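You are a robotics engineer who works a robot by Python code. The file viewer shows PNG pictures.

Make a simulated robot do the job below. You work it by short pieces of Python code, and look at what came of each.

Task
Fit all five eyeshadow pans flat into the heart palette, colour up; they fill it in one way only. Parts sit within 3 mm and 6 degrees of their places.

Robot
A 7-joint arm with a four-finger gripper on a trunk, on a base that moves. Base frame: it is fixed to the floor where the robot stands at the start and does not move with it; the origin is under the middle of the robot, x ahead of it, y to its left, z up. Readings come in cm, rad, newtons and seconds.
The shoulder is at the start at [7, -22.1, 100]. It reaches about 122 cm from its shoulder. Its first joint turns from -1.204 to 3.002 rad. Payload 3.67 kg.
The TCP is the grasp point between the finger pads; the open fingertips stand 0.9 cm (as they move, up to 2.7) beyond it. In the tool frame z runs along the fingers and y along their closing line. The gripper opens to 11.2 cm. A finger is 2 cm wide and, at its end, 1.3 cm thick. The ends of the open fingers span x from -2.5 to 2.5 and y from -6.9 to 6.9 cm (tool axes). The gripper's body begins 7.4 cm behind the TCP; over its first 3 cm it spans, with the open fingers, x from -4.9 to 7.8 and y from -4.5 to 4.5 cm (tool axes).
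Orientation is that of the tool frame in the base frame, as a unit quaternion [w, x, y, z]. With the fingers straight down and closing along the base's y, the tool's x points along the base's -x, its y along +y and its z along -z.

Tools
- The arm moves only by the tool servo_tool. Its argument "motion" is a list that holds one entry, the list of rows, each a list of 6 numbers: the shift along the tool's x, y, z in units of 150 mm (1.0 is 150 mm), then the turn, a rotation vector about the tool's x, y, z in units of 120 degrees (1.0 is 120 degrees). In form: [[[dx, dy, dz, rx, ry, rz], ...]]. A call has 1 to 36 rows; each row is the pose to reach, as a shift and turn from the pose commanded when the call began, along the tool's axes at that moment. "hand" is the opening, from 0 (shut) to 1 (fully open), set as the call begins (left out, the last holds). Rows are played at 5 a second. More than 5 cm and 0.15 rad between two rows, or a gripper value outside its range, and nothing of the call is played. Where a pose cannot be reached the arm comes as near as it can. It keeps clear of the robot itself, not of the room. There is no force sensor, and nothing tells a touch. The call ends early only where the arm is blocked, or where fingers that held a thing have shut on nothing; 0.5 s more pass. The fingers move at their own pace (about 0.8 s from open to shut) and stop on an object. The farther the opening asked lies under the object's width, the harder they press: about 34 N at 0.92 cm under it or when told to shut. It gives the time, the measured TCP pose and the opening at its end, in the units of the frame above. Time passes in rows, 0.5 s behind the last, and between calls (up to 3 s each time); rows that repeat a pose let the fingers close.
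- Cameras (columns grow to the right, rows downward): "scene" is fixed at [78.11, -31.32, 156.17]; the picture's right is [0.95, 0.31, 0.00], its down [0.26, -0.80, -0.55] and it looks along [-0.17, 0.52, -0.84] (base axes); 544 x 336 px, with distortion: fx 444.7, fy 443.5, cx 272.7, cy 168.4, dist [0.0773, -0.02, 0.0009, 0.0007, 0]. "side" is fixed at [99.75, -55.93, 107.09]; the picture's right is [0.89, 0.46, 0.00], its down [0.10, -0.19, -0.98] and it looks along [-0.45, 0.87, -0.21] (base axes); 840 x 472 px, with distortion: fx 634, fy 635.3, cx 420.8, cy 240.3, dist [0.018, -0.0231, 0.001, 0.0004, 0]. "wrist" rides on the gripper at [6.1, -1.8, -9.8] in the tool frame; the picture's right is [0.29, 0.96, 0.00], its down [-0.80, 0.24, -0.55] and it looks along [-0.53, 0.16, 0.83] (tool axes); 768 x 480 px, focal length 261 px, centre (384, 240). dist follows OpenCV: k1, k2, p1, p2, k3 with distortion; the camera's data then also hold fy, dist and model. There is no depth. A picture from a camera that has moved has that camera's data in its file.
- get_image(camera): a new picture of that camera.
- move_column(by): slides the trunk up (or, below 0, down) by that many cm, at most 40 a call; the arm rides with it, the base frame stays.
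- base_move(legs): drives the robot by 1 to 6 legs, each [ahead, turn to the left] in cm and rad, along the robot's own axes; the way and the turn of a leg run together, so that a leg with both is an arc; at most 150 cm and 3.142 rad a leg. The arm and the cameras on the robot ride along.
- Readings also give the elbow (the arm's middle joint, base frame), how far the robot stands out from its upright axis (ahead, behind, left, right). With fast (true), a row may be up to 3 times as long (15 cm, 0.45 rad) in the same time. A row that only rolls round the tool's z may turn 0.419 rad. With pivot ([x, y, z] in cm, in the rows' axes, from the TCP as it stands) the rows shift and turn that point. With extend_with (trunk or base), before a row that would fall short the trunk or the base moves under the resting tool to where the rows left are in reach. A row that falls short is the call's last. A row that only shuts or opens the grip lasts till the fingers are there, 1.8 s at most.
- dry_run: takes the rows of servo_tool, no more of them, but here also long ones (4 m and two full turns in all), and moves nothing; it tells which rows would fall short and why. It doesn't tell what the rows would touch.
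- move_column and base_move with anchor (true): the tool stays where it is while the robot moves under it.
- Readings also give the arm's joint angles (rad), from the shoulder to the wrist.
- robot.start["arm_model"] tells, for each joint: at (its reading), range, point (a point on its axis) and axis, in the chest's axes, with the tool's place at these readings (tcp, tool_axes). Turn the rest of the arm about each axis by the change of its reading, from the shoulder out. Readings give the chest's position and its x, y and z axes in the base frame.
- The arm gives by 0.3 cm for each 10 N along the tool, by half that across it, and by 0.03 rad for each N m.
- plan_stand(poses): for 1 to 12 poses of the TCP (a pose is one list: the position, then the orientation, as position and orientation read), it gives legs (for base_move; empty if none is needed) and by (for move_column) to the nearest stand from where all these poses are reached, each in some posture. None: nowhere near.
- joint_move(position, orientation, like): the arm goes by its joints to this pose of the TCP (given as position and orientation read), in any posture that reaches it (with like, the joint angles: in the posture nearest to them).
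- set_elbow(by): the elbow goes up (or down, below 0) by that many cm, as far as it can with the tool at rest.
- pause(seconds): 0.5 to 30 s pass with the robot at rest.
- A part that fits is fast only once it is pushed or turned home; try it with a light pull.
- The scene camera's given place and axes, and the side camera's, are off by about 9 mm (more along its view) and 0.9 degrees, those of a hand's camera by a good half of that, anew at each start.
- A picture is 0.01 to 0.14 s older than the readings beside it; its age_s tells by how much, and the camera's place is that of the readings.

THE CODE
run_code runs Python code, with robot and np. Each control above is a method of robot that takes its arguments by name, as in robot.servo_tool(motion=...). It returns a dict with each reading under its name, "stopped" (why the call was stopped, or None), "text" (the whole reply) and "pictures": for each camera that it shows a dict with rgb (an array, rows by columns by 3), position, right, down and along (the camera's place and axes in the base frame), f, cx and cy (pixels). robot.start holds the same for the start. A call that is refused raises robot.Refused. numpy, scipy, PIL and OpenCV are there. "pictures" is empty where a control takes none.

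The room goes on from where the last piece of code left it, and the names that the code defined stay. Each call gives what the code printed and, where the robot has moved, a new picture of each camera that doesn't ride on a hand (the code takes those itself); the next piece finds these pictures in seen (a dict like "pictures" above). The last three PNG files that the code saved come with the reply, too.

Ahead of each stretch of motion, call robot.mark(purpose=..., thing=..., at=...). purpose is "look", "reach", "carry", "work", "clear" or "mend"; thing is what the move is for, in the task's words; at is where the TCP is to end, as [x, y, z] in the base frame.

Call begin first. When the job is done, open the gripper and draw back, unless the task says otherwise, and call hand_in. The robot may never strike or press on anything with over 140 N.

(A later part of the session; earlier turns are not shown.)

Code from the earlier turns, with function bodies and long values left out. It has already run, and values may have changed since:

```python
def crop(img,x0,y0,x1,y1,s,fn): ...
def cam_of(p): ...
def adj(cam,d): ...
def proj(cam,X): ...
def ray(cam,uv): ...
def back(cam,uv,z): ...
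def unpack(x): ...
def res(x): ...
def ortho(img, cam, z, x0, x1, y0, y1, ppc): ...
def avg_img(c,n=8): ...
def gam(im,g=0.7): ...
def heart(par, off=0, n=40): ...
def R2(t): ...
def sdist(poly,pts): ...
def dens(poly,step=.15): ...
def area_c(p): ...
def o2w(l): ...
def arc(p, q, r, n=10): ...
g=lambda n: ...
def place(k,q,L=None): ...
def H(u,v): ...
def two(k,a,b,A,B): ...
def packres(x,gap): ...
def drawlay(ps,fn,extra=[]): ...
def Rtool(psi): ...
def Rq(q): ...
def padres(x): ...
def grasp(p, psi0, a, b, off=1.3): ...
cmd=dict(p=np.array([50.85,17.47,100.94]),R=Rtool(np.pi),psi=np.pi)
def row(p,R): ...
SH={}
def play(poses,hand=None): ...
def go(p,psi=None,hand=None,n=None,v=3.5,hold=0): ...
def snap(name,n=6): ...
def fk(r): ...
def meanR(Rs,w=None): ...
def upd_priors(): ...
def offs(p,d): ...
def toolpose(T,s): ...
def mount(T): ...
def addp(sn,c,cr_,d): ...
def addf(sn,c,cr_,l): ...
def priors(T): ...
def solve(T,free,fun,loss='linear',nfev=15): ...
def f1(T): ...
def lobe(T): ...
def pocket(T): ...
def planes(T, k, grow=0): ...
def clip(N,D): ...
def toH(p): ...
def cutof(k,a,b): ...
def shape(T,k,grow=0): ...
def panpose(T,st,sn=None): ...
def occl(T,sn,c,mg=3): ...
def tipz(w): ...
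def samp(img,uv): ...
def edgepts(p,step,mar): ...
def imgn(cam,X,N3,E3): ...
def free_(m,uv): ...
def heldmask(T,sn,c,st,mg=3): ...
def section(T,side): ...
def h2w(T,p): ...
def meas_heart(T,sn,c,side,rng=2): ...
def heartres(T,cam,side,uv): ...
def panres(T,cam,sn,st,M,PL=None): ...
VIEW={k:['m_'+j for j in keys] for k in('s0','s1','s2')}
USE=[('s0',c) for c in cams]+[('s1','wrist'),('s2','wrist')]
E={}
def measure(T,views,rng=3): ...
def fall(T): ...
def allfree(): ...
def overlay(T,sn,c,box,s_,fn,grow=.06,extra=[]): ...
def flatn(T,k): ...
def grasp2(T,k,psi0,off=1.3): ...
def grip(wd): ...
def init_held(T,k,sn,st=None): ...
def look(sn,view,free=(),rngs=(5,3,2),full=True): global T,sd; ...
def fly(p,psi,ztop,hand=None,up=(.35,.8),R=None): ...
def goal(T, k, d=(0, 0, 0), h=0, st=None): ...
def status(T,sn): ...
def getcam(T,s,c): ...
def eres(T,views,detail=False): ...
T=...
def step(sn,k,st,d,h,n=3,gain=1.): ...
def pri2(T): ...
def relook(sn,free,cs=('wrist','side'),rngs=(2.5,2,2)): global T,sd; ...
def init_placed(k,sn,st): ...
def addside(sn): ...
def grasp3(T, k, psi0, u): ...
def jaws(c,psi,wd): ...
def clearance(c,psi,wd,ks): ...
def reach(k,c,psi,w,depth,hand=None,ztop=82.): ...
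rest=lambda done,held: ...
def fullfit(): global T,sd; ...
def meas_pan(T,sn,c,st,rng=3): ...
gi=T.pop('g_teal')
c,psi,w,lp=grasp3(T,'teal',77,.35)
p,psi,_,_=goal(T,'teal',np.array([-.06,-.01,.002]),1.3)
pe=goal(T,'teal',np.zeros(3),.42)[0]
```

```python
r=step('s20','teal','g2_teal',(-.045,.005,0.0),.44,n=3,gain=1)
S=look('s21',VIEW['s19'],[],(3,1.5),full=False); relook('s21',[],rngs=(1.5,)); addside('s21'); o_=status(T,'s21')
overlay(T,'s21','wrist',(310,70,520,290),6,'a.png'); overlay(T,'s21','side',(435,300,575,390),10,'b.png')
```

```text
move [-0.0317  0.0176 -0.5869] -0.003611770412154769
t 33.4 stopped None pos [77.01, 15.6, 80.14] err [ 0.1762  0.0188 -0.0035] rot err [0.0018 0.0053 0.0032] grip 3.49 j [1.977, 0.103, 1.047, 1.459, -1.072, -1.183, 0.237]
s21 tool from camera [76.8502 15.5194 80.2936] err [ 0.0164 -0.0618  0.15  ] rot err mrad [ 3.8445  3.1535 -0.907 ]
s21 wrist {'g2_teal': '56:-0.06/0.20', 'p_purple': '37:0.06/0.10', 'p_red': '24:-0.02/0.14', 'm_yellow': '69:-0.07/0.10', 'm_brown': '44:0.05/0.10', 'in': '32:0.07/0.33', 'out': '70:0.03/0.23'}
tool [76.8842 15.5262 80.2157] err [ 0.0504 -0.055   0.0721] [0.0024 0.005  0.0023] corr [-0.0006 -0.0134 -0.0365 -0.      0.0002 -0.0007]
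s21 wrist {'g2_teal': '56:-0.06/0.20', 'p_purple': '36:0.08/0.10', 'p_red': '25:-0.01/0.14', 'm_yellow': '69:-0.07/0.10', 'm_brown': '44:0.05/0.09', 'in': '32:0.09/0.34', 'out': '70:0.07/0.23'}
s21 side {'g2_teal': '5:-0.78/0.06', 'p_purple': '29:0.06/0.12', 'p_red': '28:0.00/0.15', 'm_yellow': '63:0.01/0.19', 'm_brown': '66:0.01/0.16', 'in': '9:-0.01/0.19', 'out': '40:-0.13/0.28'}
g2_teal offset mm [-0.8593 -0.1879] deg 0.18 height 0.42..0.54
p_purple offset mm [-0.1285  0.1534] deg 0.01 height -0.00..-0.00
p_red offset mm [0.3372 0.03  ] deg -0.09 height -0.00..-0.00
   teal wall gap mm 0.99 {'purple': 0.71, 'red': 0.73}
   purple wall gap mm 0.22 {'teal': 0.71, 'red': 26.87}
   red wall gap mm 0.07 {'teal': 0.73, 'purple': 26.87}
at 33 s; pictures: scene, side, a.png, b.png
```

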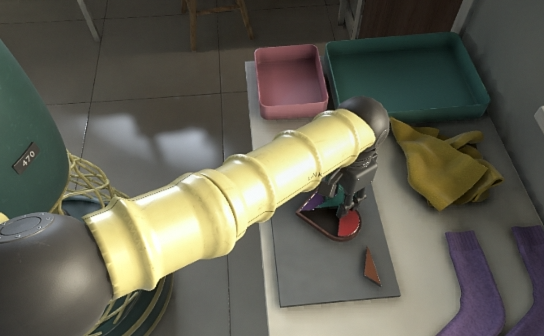

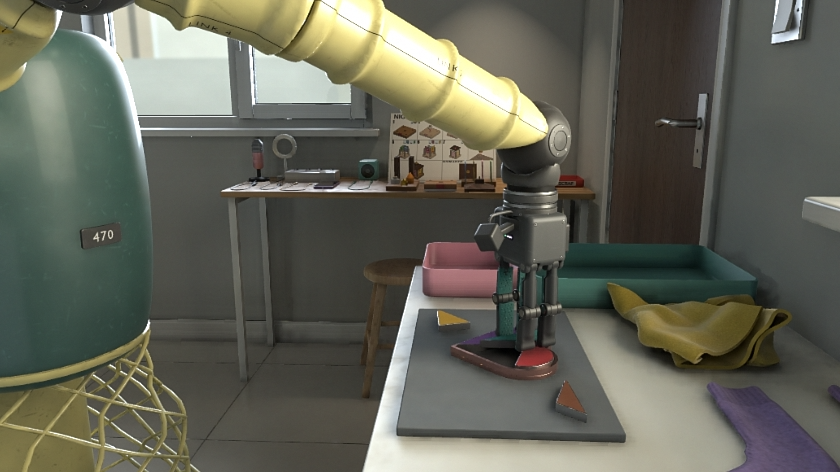

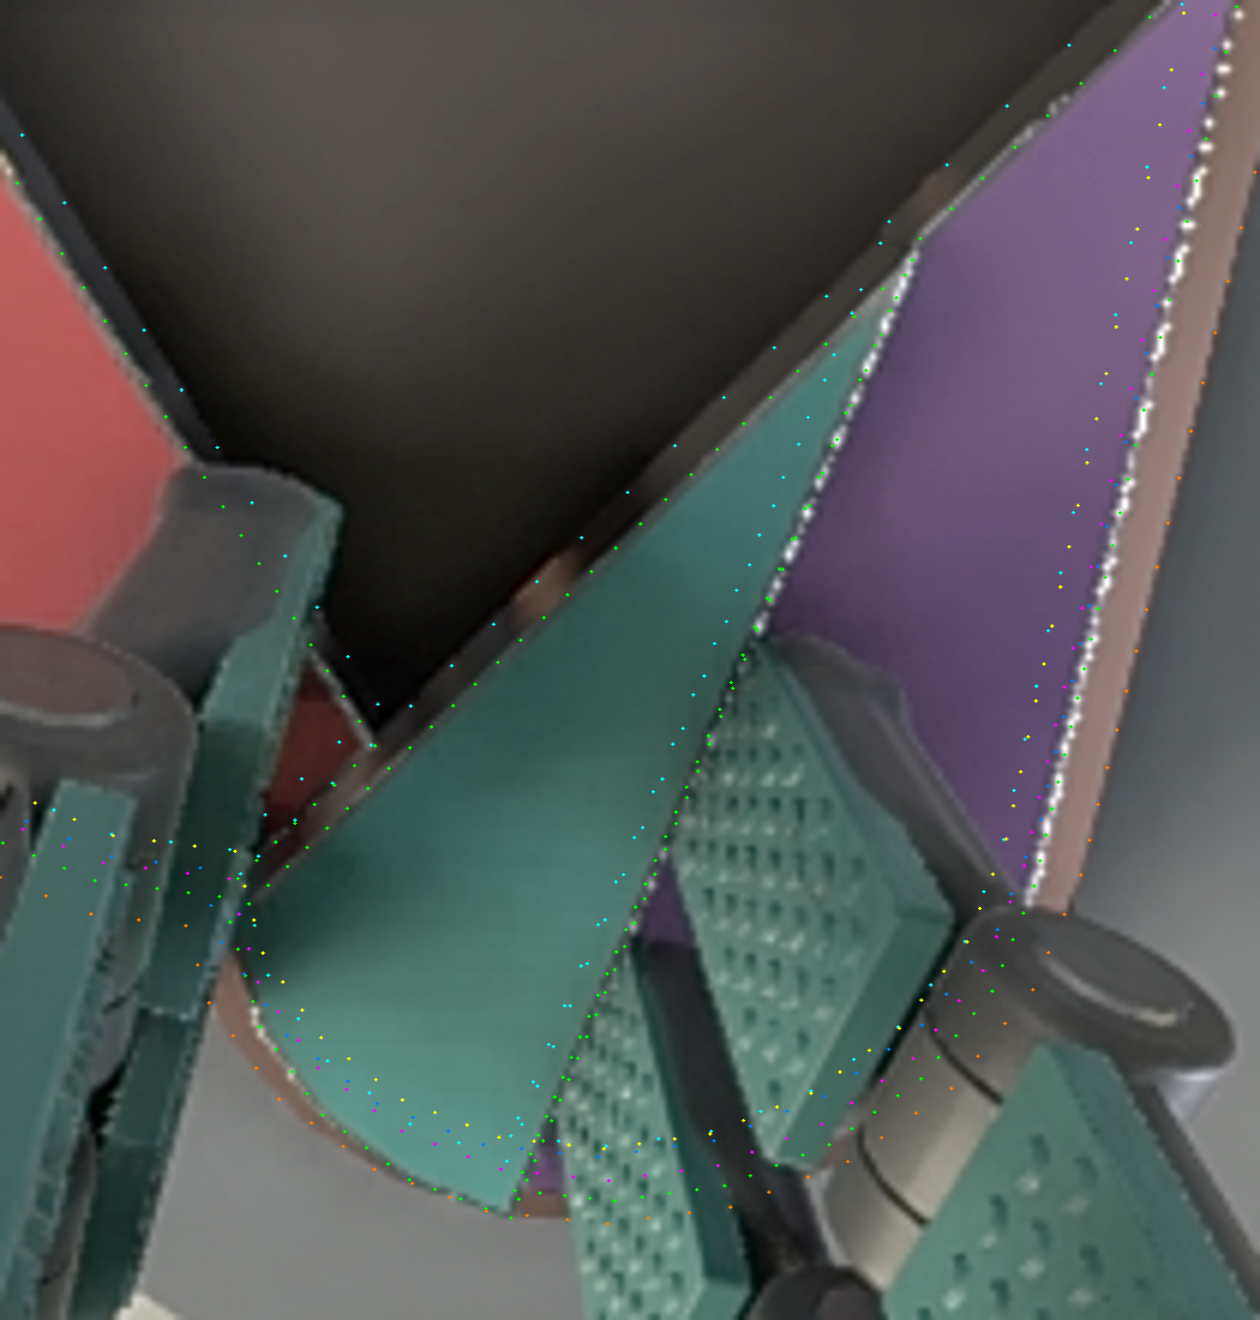

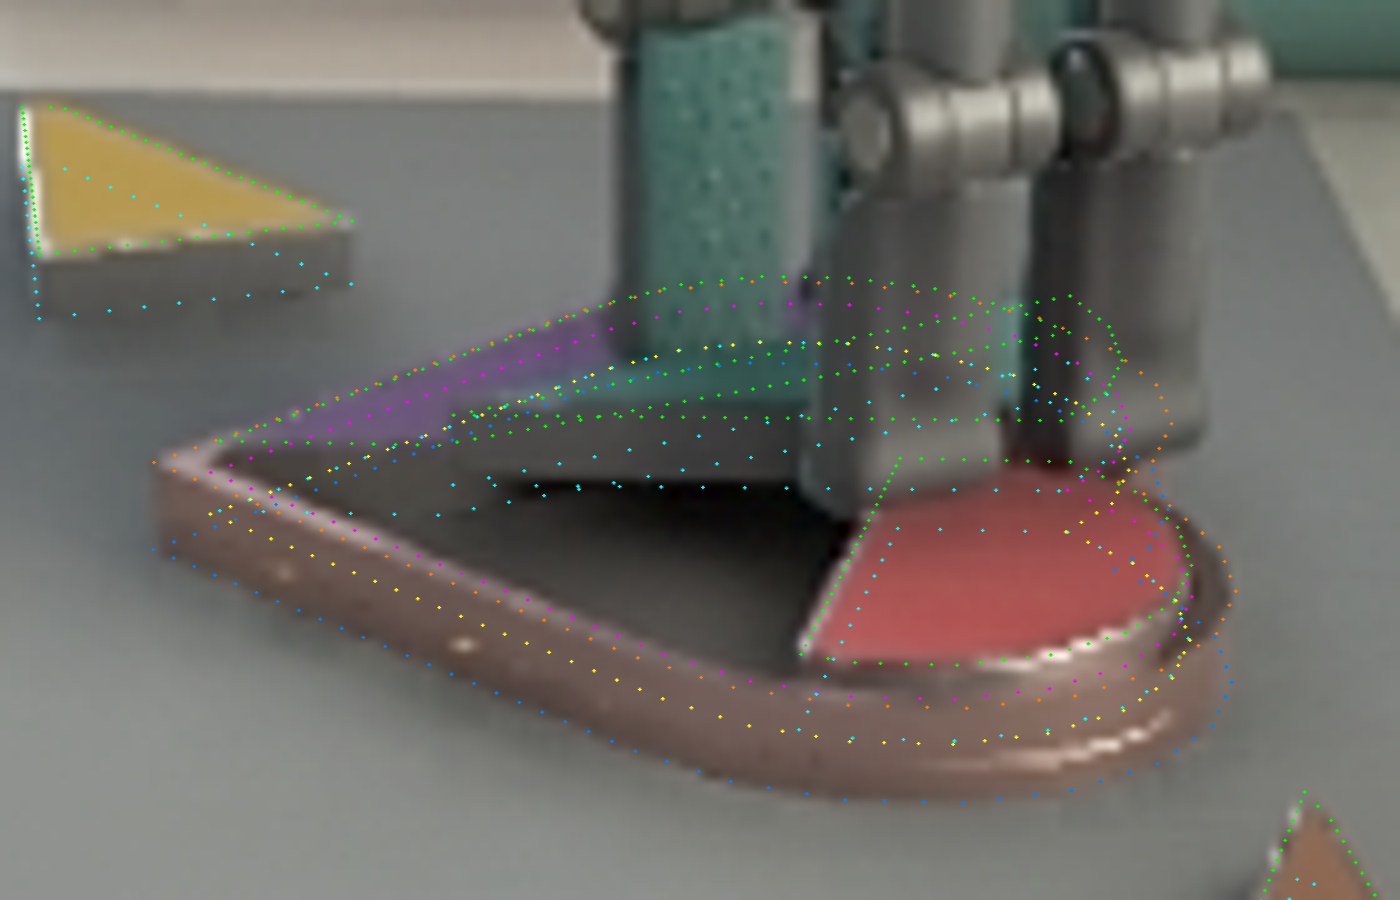

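```python
E['s21','side'].pop('g2_teal'); E['s20','side'].pop('g2_teal')
r=step('s21','teal','g2_teal',(-.025,.05,0.0),.42,n=2,gain=1)
S=look('s22',VIEW['s19'],[],(3,1.5),full=False); o_=status(T,'s22')
print(np.c_[-10*sdist(pocket(T),o_['teal']),10*sdist(o_['purple'],o_['teal'])])
overlay(T,'s22','wrist',(310,70,520,290),6,'a.png'); overlay(T,'s22','side',(435,300,575,390),10,'b.png')
```

```text
move [ 0.0268  0.0875 -0.0676] -0.0032834610337806325
t 34.0 stopped None pos [77.01, 15.64, 80.12] err [ 0.1494 -0.0287  0.0441] rot err [-0.0036 -0.0017  0.0029] grip 3.49 j [1.979, 0.099, 1.044, 1.457, -1.073, -1.182, 0.243]
s22 tool from camera [76.7933 15.6043 80.1413] err [-0.0673 -0.0644  0.0654] rot err mrad [1.3585 1.9917 2.0692]
s22 wrist {'g2_teal': '55:-0.05/0.18', 'p_purple': '37:0.04/0.09', 'p_red': '22:-0.01/0.12', 'm_yellow': '69:-0.07/0.10', 'm_brown': '45:0.06/0.12', 'in': '31:0.01/0.39', 'out': '70:0.08/0.26'}
tool [76.8866 15.5543 80.2095] err [ 0.026  -0.1143  0.1336] [-0.0003  0.0018  0.0034] corr [-0.0154 -0.0432  0.0072  0.0007  0.0012  0.0005]
g2_teal offset mm [-0.6667 -0.025 ] deg 0.06 height 0.40..0.53
p_purple offset mm [-0.1285  0.1534] deg 0.01 height -0.00..-0.00
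p_red offset mm [0.3372 0.03  ] deg -0.09 height -0.00..-0.00
   teal wall gap mm 0.90 {'purple': 0.76, 'red': 0.87}
   purple wall gap mm 0.22 {'teal': 0.76, 'red': 26.87}
   red wall gap mm 0.07 {'teal': 0.87, 'purple': 26.87}
[[ 0.9003 35.2803]
 [ 0.9118 30.2382]
 [ 0.9911 22.1913]
 [ 0.9689 12.0078]
 [ 0.9048  0.7647]
 [20.6211  0.8501]]
at 34 s; pictures: scene, side, a.png, b.png
```

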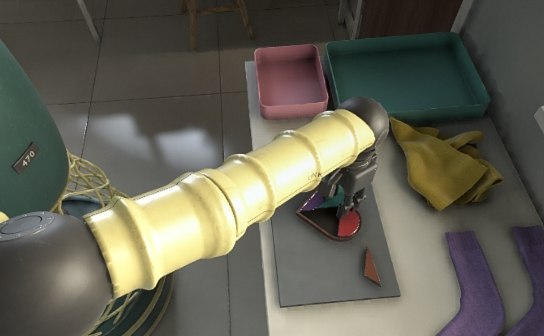

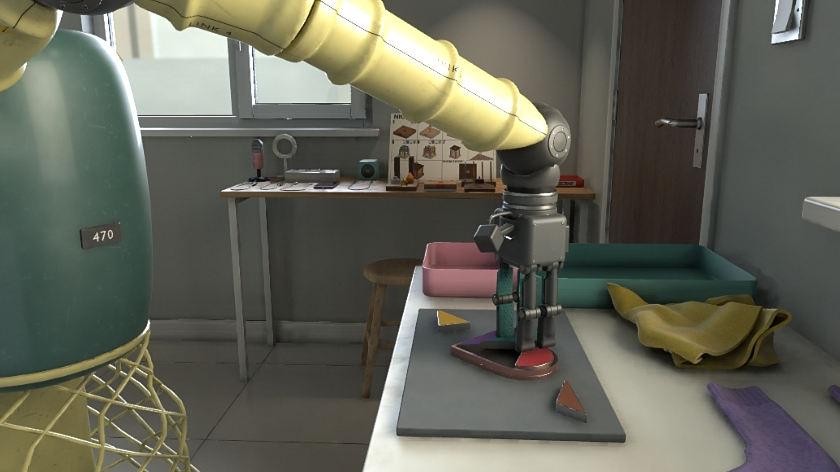

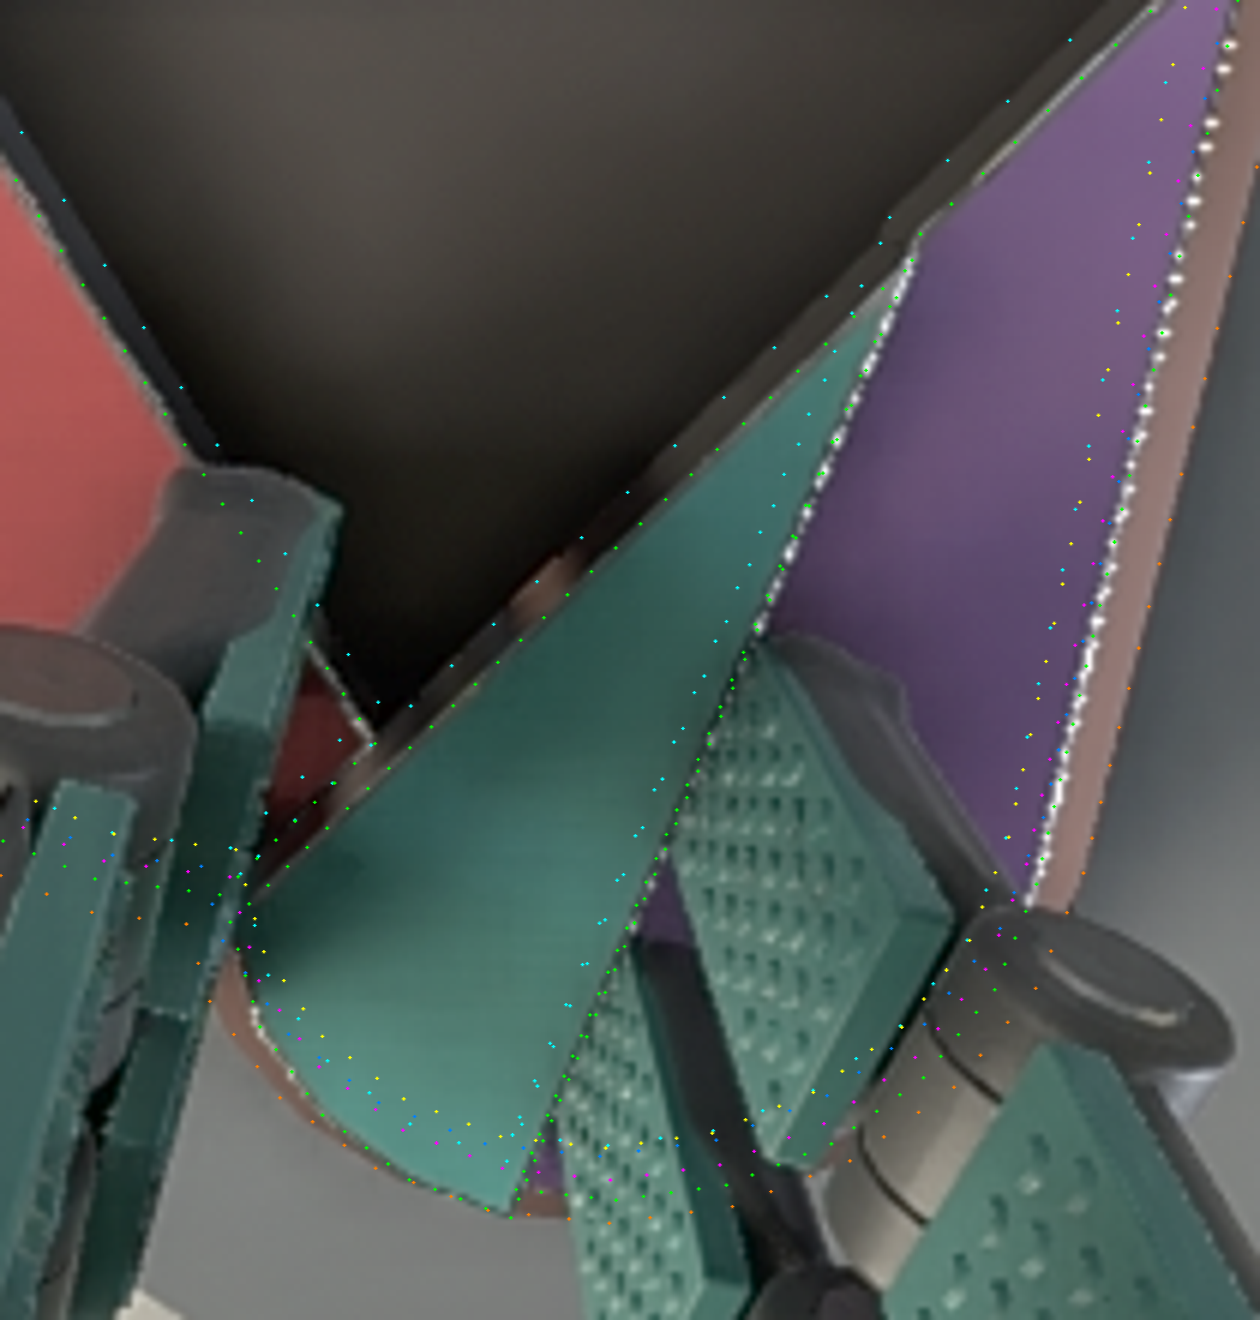

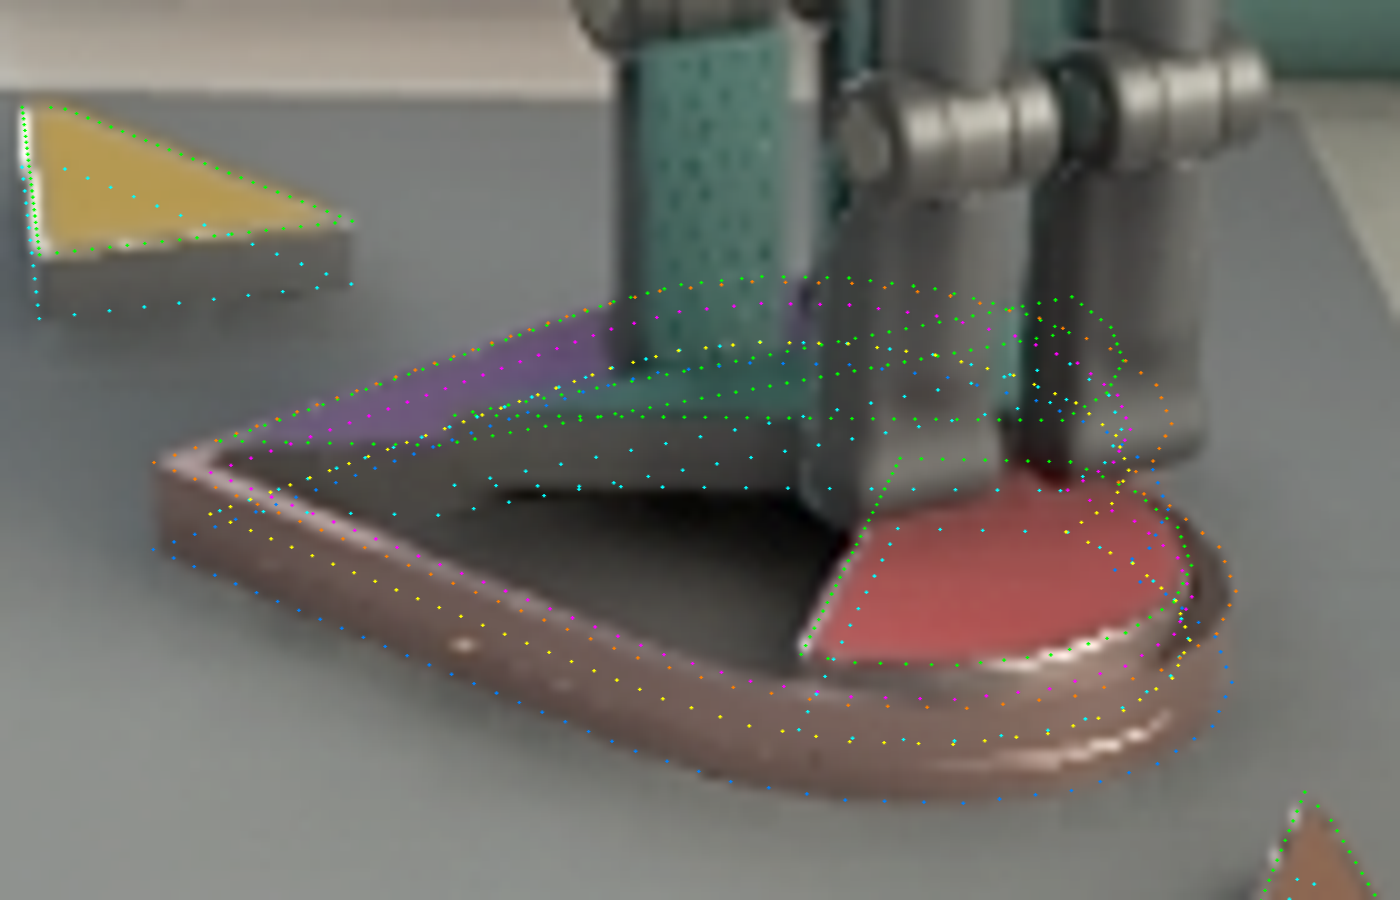

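```python
print([(k,SH[k]['wrist']['age_s'],SH[k]['side']['age_s']) for k in ['s19','s20','s21','s22']])
S=look('s23',VIEW['s19'],[],(3,1.5),full=False); o_=status(T,'s23')
print(S['wrist']['position'],SH['s22']['wrist']['position'],S['wrist']['age_s'],np.abs(S['wrist']['rgb'].astype(int)-SH['s22']['wrist']['rgb']).mean(),np.abs(S['side']['rgb'].astype(int)-SH['s22']['side']['rgb'])[200:350,470:570].mean())
```

```text
[('s19', 0.049, 0.1), ('s20', 0.034, 0.085), ('s21', 0.036, 0.12), ('s22', 0.038, 0.122)]
s23 tool from camera [76.7933 15.6043 80.1413] err [-0.0673 -0.0644  0.0654] rot err mrad [1.3585 1.9917 2.0692]
s23 wrist {'g2_teal': '56:-0.06/0.18', 'p_purple': '37:0.02/0.08', 'p_red': '27:-0.01/0.12', 'm_yellow': '69:-0.07/0.10', 'm_brown': '45:0.03/0.10', 'in': '32:-0.06/0.40', 'out': '70:0.06/0.22'}
tool [76.886  15.5556 80.2091] err [ 0.0254 -0.1131  0.1332] [-0.0005  0.0018  0.0034] corr [-0.0174 -0.0424  0.0058  0.0006  0.0012  0.0005]
g2_teal offset mm [-0.6665 -0.015 ] deg 0.06 height 0.40..0.53
p_purple offset mm [-0.1285  0.1534] deg 0.01 height -0.00..-0.00
p_red offset mm [0.3372 0.03  ] deg -0.09 height -0.00..-0.00
   teal wall gap mm 0.90 {'purple': 0.76, 'red': 0.87}
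   purple wall gap mm 0.22 {'teal': 0.76, 'red': 26.87}
   red wall gap mm 0.07 {'teal': 0.87, 'purple': 26.87}
[74.52  9.65 89.94] [74.52  9.65 89.94] 0.038 3.816386357060185 0.5255555555555556
at 34 s; pictures: none, as the robot has not moved
```

```python
def forget(sn):
    for v in [u for u in USE if u[0]==sn]: USE.remove(v)
    SH.pop(sn); T.pop('tool_'+sn)
forget('s23')
r=go(cmd['p']+[0,0,.17],n=1)
```

```text
t 34.5 stopped None pos [76.83, 15.66, 80.19] err [-0.0306 -0.0087 -0.0559] rot err [-0.0027  0.0009  0.0029] grip 3.49 j [1.979, 0.098, 1.045, 1.457, -1.073, -1.183, 0.243]
at 35 s; pictures: scene, side
```

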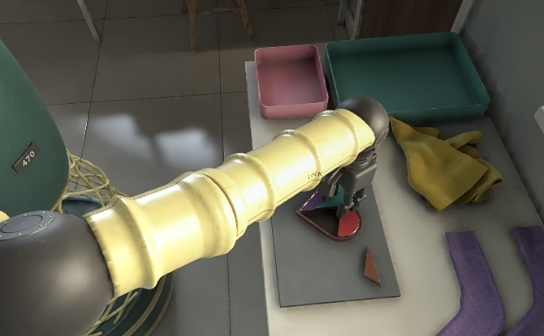

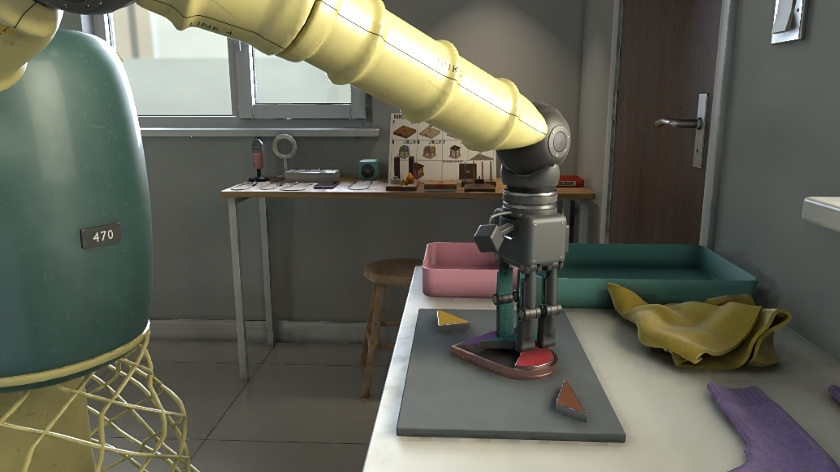

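```python
S=look('s23',VIEW['s19'],[],(3,1.5),full=False); o_=status(T,'s23')
print(np.c_[-10*sdist(pocket(T),o_['teal']),10*sdist(o_['purple'],o_['teal'])])
overlay(T,'s23','wrist',(310,70,520,290),5,'a.png')
```

```text
s23 tool from camera [76.8892 15.612  80.2599] err [ 0.0286 -0.0567  0.014 ] rot err mrad [ 0.3358 -0.038   1.0722]
s23 wrist {'g2_teal': '57:-0.01/0.18', 'p_purple': '36:0.01/0.18', 'p_red': '27:0.03/0.13', 'm_yellow': '69:-0.08/0.11', 'm_brown': '40:0.04/0.11', 'in': '31:0.05/0.44', 'out': '70:0.24/0.29'}
tool [76.8676 15.6627 80.2125] err [ 0.007  -0.0059 -0.0335] [-0.0015  0.0015  0.0034] corr [ 0.0222  0.0137 -0.0534 -0.0001  0.0005 -0.    ]
g2_teal offset mm [-0.3981  1.0142] deg 0.06 height 0.41..0.52
p_purple offset mm [-0.1285  0.1534] deg 0.01 height -0.00..-0.00
p_red offset mm [0.3372 0.03  ] deg -0.09 height -0.00..-0.00
   teal wall gap mm 0.08 {'purple': -0.02, 'red': 1.9}
   purple wall gap mm 0.22 {'teal': -0.02, 'red': 26.87}
   red wall gap mm 0.07 {'teal': 1.9, 'purple': 26.87}
[[ 1.2873 34.4916]
 [ 1.0404 29.4494]
 [ 0.7325 21.4026]
 [ 0.3936 11.219 ]
 [ 0.0804  0.3538]
 [20.0809  0.0617]]
at 35 s; pictures: a.png
```

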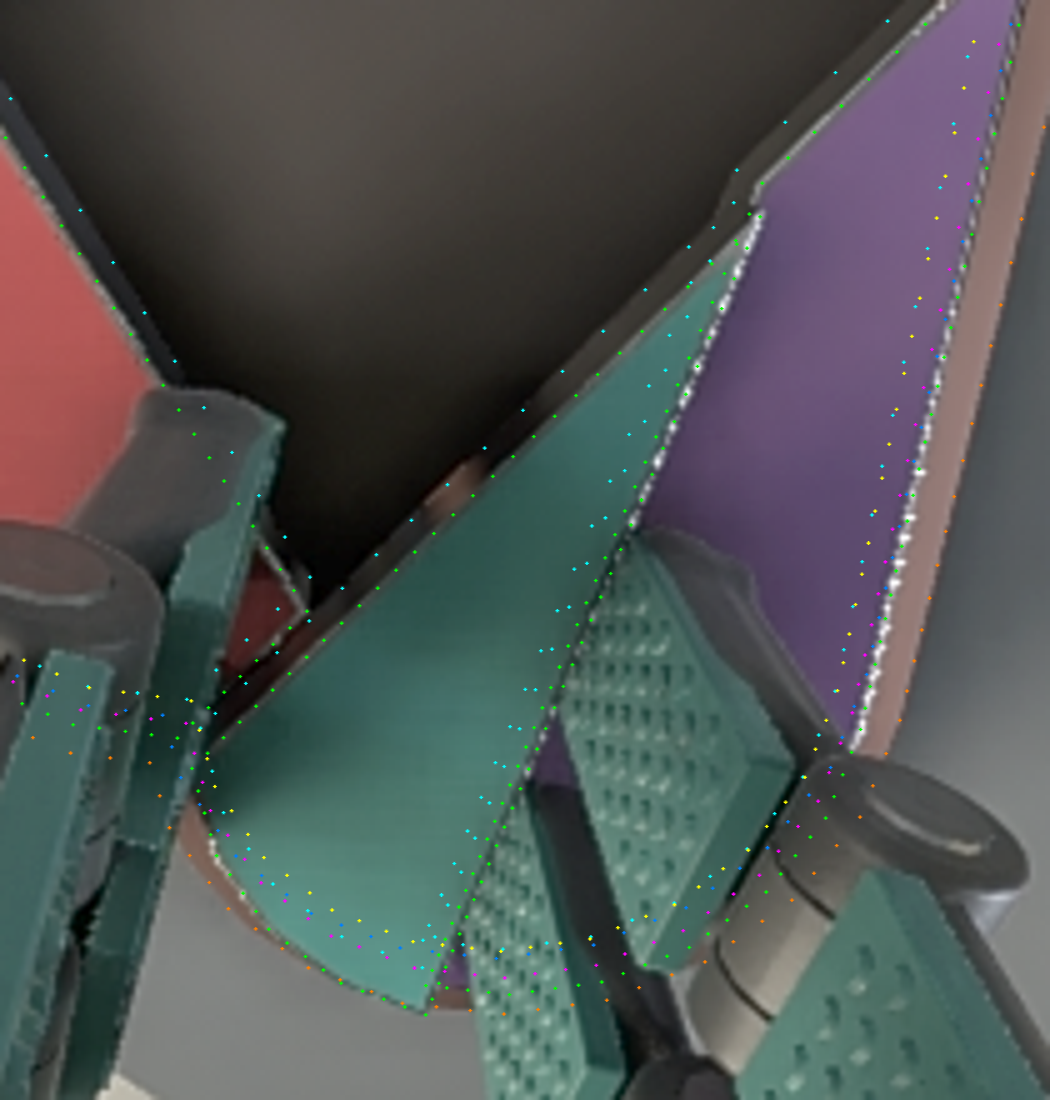

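```python
robot.mark(purpose='clear',thing='teal eyeshadow pan',at=[float(cmd['p'][0]),float(cmd['p'][1]),82.])
r=grip(4.2)
init_placed('teal','s23','g2_teal')
T['p2_purple']=T['p_purple'].copy(); T['p2_red']=T['p_red'].copy()
fr=['p_teal','p2_purple','p2_red']
S=look('s24',fr+['m_yellow','m_brown'],fr,(3,1.5),full=False); relook('s24',fr,rngs=(1.5,1.5)); addside('s24'); o_=status(T,'s24')
overlay(T,'s24','wrist',(240,20,560,300),5,'a.png'); overlay(T,'s24','side',(435,300,575,390),10,'b.png')
c,psi,w,lp=grasp3(T,'brown',300,-.3); print(c,np.degrees(psi),w,lp,clearance(c,psi,4.2,['brown']))
```

```text
t 35.1 stopped None pos [76.84, 15.66, 80.16] err [-0.0206 -0.0087 -0.0859] rot err [-0.0027  0.0009  0.0029] grip 4.17 j [1.979, 0.098, 1.044, 1.457, -1.073, -1.182, 0.243]
s24 tool from camera [76.9014 15.6057 80.2327] err [ 0.0408 -0.063  -0.0133] rot err mrad [ 0.6585 -0.4059  1.3024]
s24 wrist {'p_teal': '83:0.03/0.15', 'p2_purple': '76:-0.00/0.09', 'p2_red': '30:-0.00/0.07', 'm_yellow': '69:-0.09/0.10', 'm_brown': '44:0.04/0.11', 'in': '30:-0.03/0.46', 'out': '80:0.06/0.25'}
tool [76.8938 15.6534 80.1764] err [ 0.0332 -0.0152 -0.0695] [-0.0007  0.0021  0.0039] corr [ 0.0349  0.0151 -0.0564  0.0005  0.0013  0.0007]
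p_teal [76.5909 16.0709  0.4322] [0.0051 0.0054 0.001 ]
p2_purple [73.5098 16.53    0.4294] [0.0053 0.0057 0.0008]
p2_red [79.2349 11.9983  0.4178] [0.0049 0.005  0.0019]
s24 wrist {'p_teal': '83:0.02/0.15', 'p2_purple': '73:-0.01/0.10', 'p2_red': '30:-0.00/0.08', 'm_yellow': '69:-0.09/0.10', 'm_brown': '44:0.03/0.11', 'in': '29:0.04/0.42', 'out': '80:0.07/0.25'}
s24 side {'p_teal': '12:0.09/0.15', 'p2_purple': '40:0.01/0.21', 'p2_red': '29:0.02/0.16', 'm_yellow': '63:0.01/0.19', 'm_brown': '66:-0.01/0.15', 'in': '11:-0.02/0.30', 'out': '40:-0.03/0.24'}
p_teal [76.59   16.0696  0.432 ] [0.0049 0.0053 0.001 ]
p2_purple [73.5076 16.5278  0.4292] [0.0051 0.0057 0.0008]
p2_red [79.2335 11.9958  0.4184] [0.0044 0.005  0.0019]
p_teal offset mm [-0.1087  0.6729] deg 0.45 height -0.00..-0.00
p2_purple offset mm [-0.0932  0.1487] deg 0.29 height -0.00..-0.00
p2_red offset mm [ 0.4391 -0.0455] deg -0.33 height -0.00..-0.00
   teal wall gap mm 0.19 {'purple': 0.39, 'red': 1.56}
   purple wall gap mm 0.14 {'teal': 0.39, 'red': 27.03}
   red wall gap mm -0.08 {'teal': 1.56, 'purple': 27.03}
[84.942   4.2957] 299.18845427568317 2.484762355414017 [[ 1.3062  1.2424]
 [ 3.7954 -1.2424]
 [-3.4725 -1.2424]
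 [-4.2234 -1.1301]] {'brown': [0.86, 0.86], 'palette': [3.45, 4.78]}
at 35 s; pictures: scene, side, a.png, b.png
```

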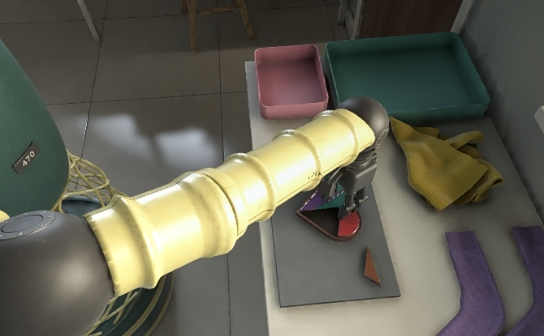

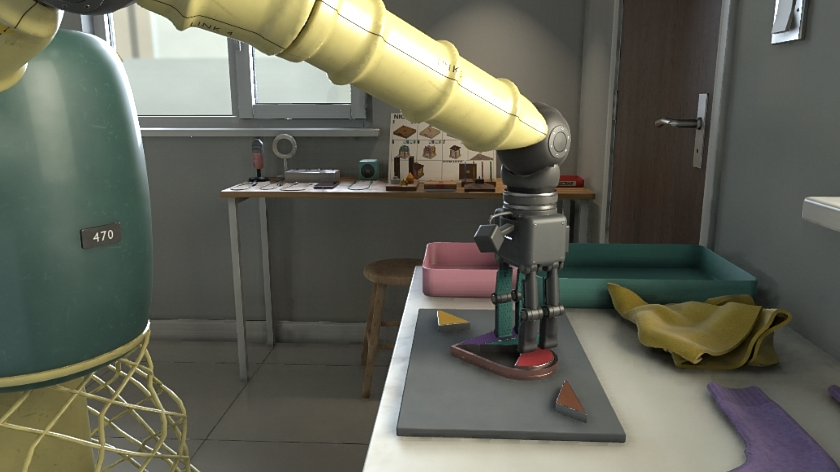

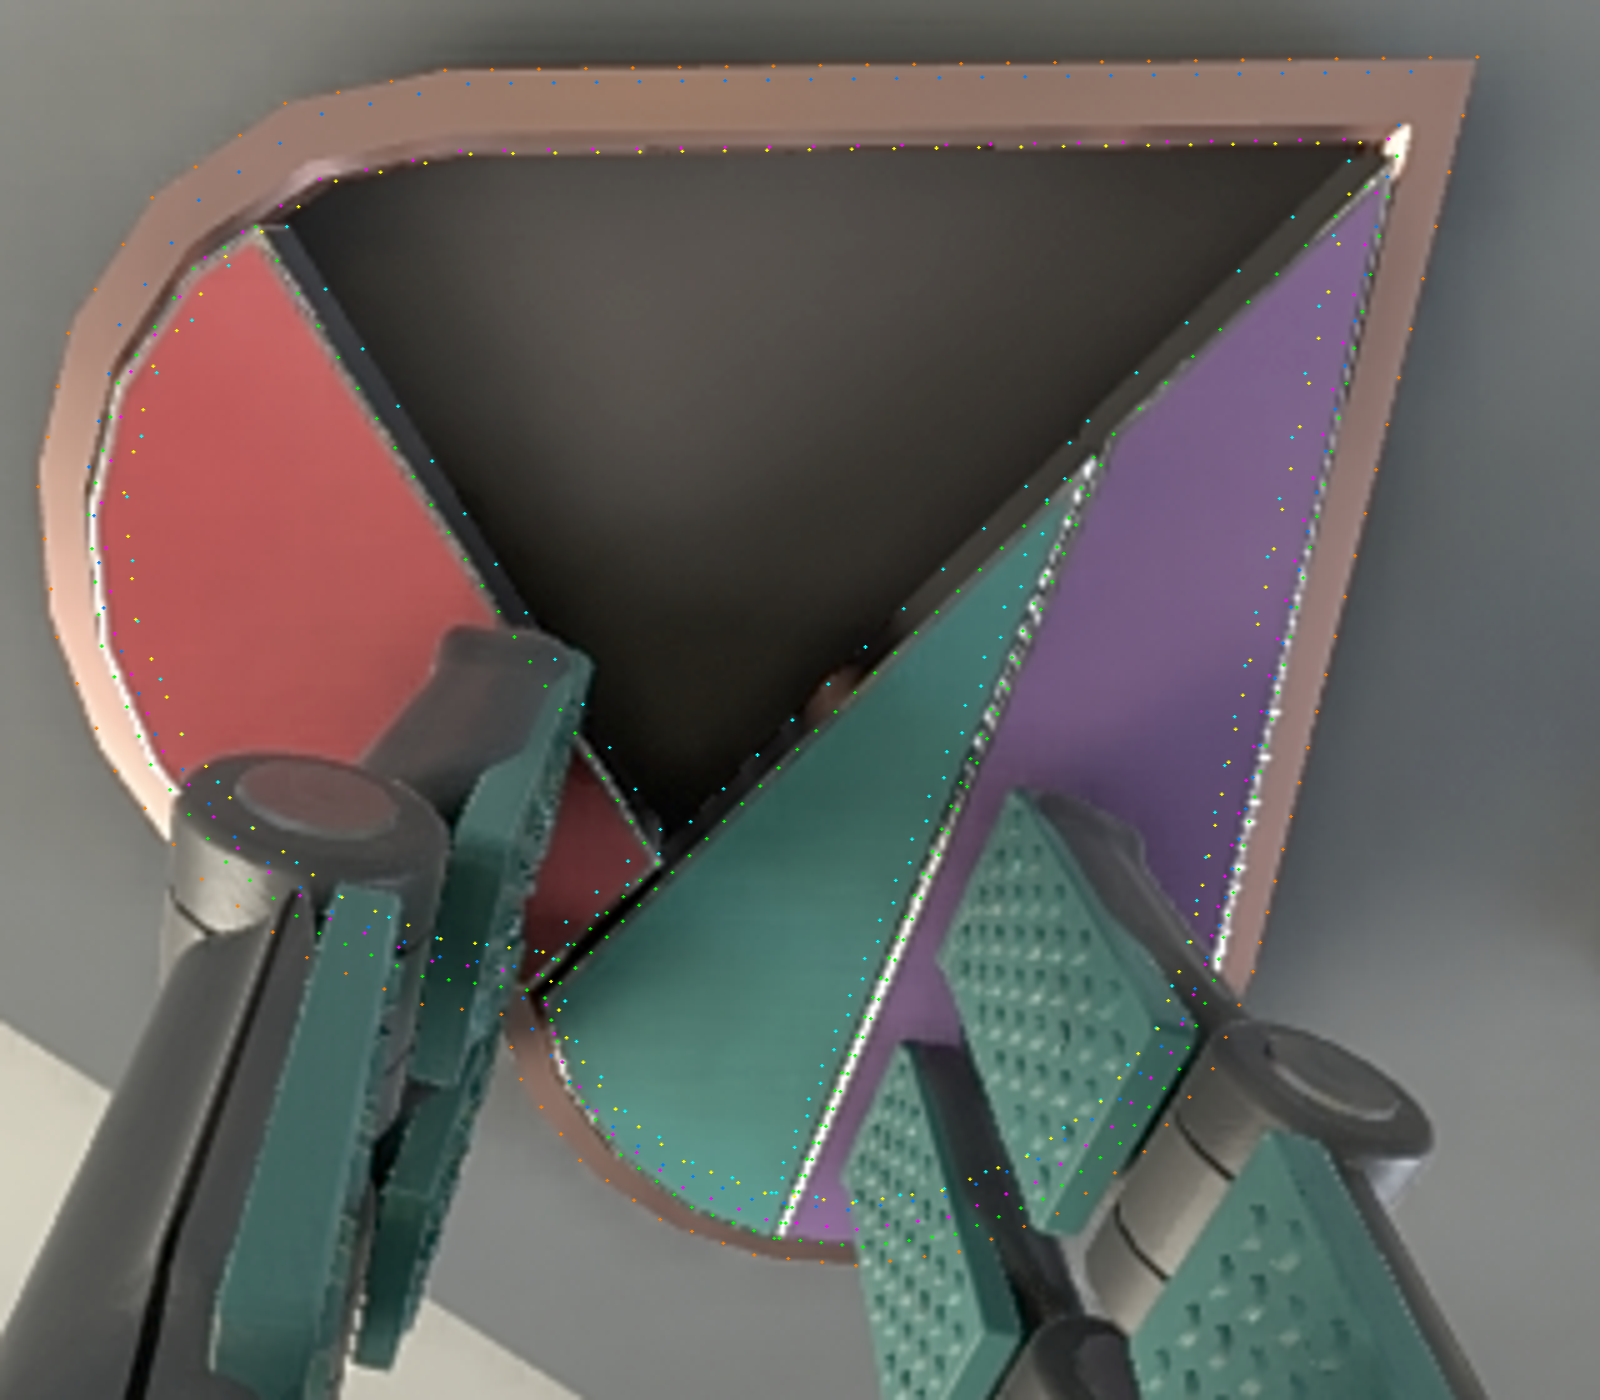

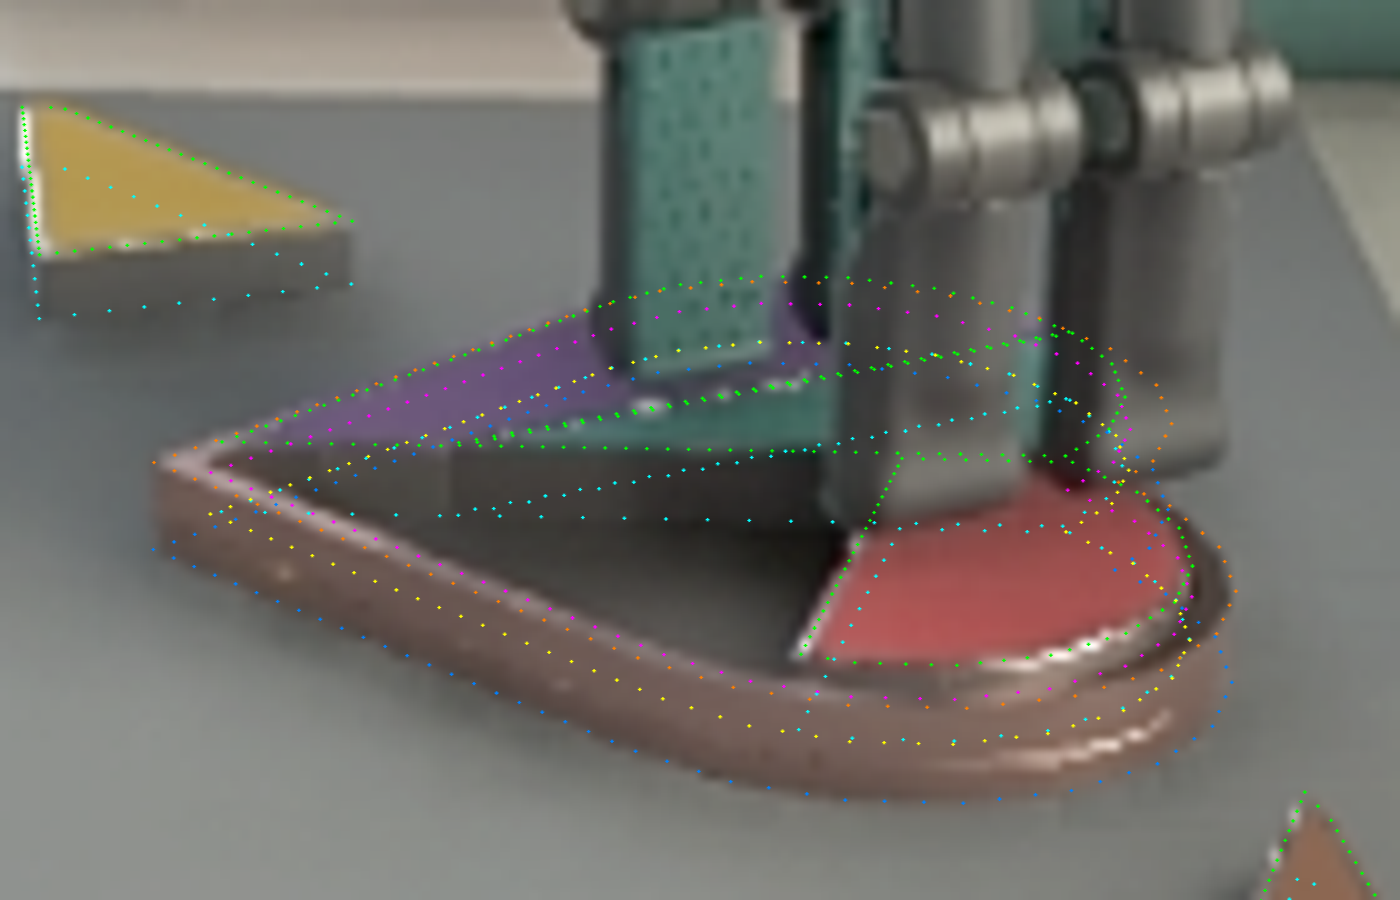

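```python
d=robot.dry_run(motion=[[row(cmd['p']+[0,0,2],cmd['R']),row([*c,82],Rtool(psi)),row([*c,79.2],Rtool(psi))]])['text']; print(d)
assert 'every row' in d
r=reach('brown',c,psi,w,.35)
```

```text
every row is in reach
t 38.2 stopped None pos [85.1, 4.2, 79.48] err [ 0.158  -0.0957  0.2116] rot err [ 0.0037  0.0024 -0.002 ] grip 4.17 j [1.861, 0.267, 1.141, 1.361, -1.21, -1.302, -1.096]
at 38 s; pictures: scene, side
```

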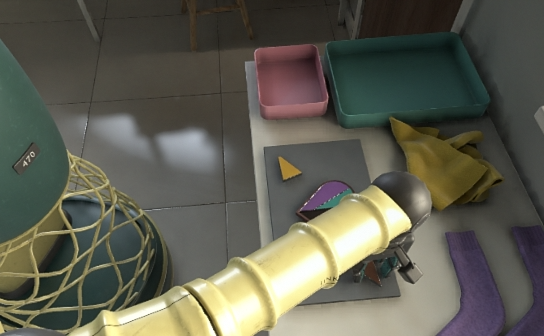

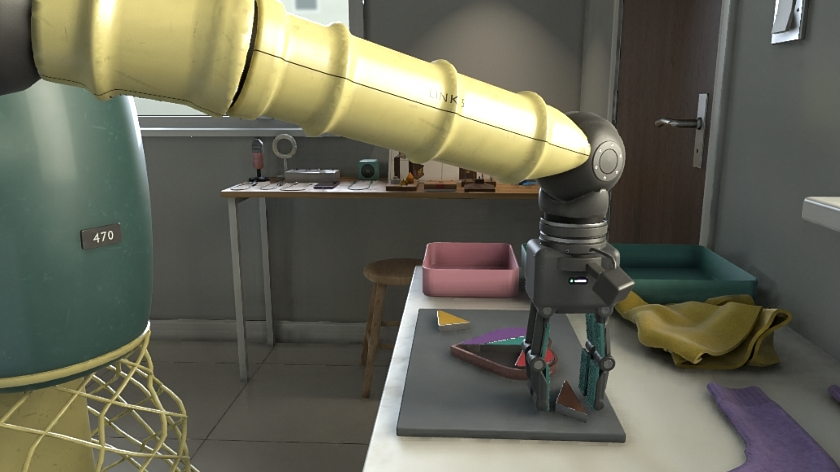

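```python
S=look('s25',VIEW['s24'],[],(4,2),full=False); fullfit(); eres(T,USE[-1:],True)
init_held(T,'brown','s25'); print('depth',tipz(w)-.015-T['g_brown'][2],T['g_brown']); gi=T.pop('g_brown')
c,psi,w,lp=grasp3(T,'brown',300,-.3); pa,Ra=toolpose(T,'s25'); print(c-pa[:2],(psi-np.arctan2(Ra[1,0],Ra[0,0])+1)%(2*np.pi)-1,w)
overlay(T,'s25','wrist',(250,70,600,380),4,'a.png')
```

```text
s25 tool from camera [84.9182  4.1266 79.3968] err [-0.0238 -0.1691  0.1284] rot err mrad [ 3.6895  4.8971 -4.2728]
s25 wrist {'p2_red': '47:-0.15/0.17', 'm_brown': '58:-0.21/0.18', 'out': '24:0.02/0.22'}
tool [84.9056  4.2289 79.4152] err [-0.0364 -0.0668  0.1468] [ 0.0009  0.0017 -0.0018] corr [-0.1151  0.0616  0.0169 -0.0011 -0.0006 -0.0004]
he [-0.1463 -0.0586  0.1221 -0.0047  0.0039  0.0038]
z [75.9977 76.9388]
zin [0.5013]
hs [7.8578 2.6164 3.7012 2.3646]
hpose [69.5421 11.0909  0.4239]
gap [0.1125 0.1146]
hz [ 0.4839  1.1421  0.4946  0.1166 -0.0027]
s25 wrist {'p2_red': '47:-0.15/0.17', 'm_brown': '58:-0.21/0.18', 'out': '24:-0.01/0.22'}
depth 0.2023062831371325 [ 0.2646 -0.4425  2.4768 -2.3545  0.      0.    ]
[0.0373 0.0651] 0.002382493782201678 2.485896612423959
at 38 s; pictures: a.png
```

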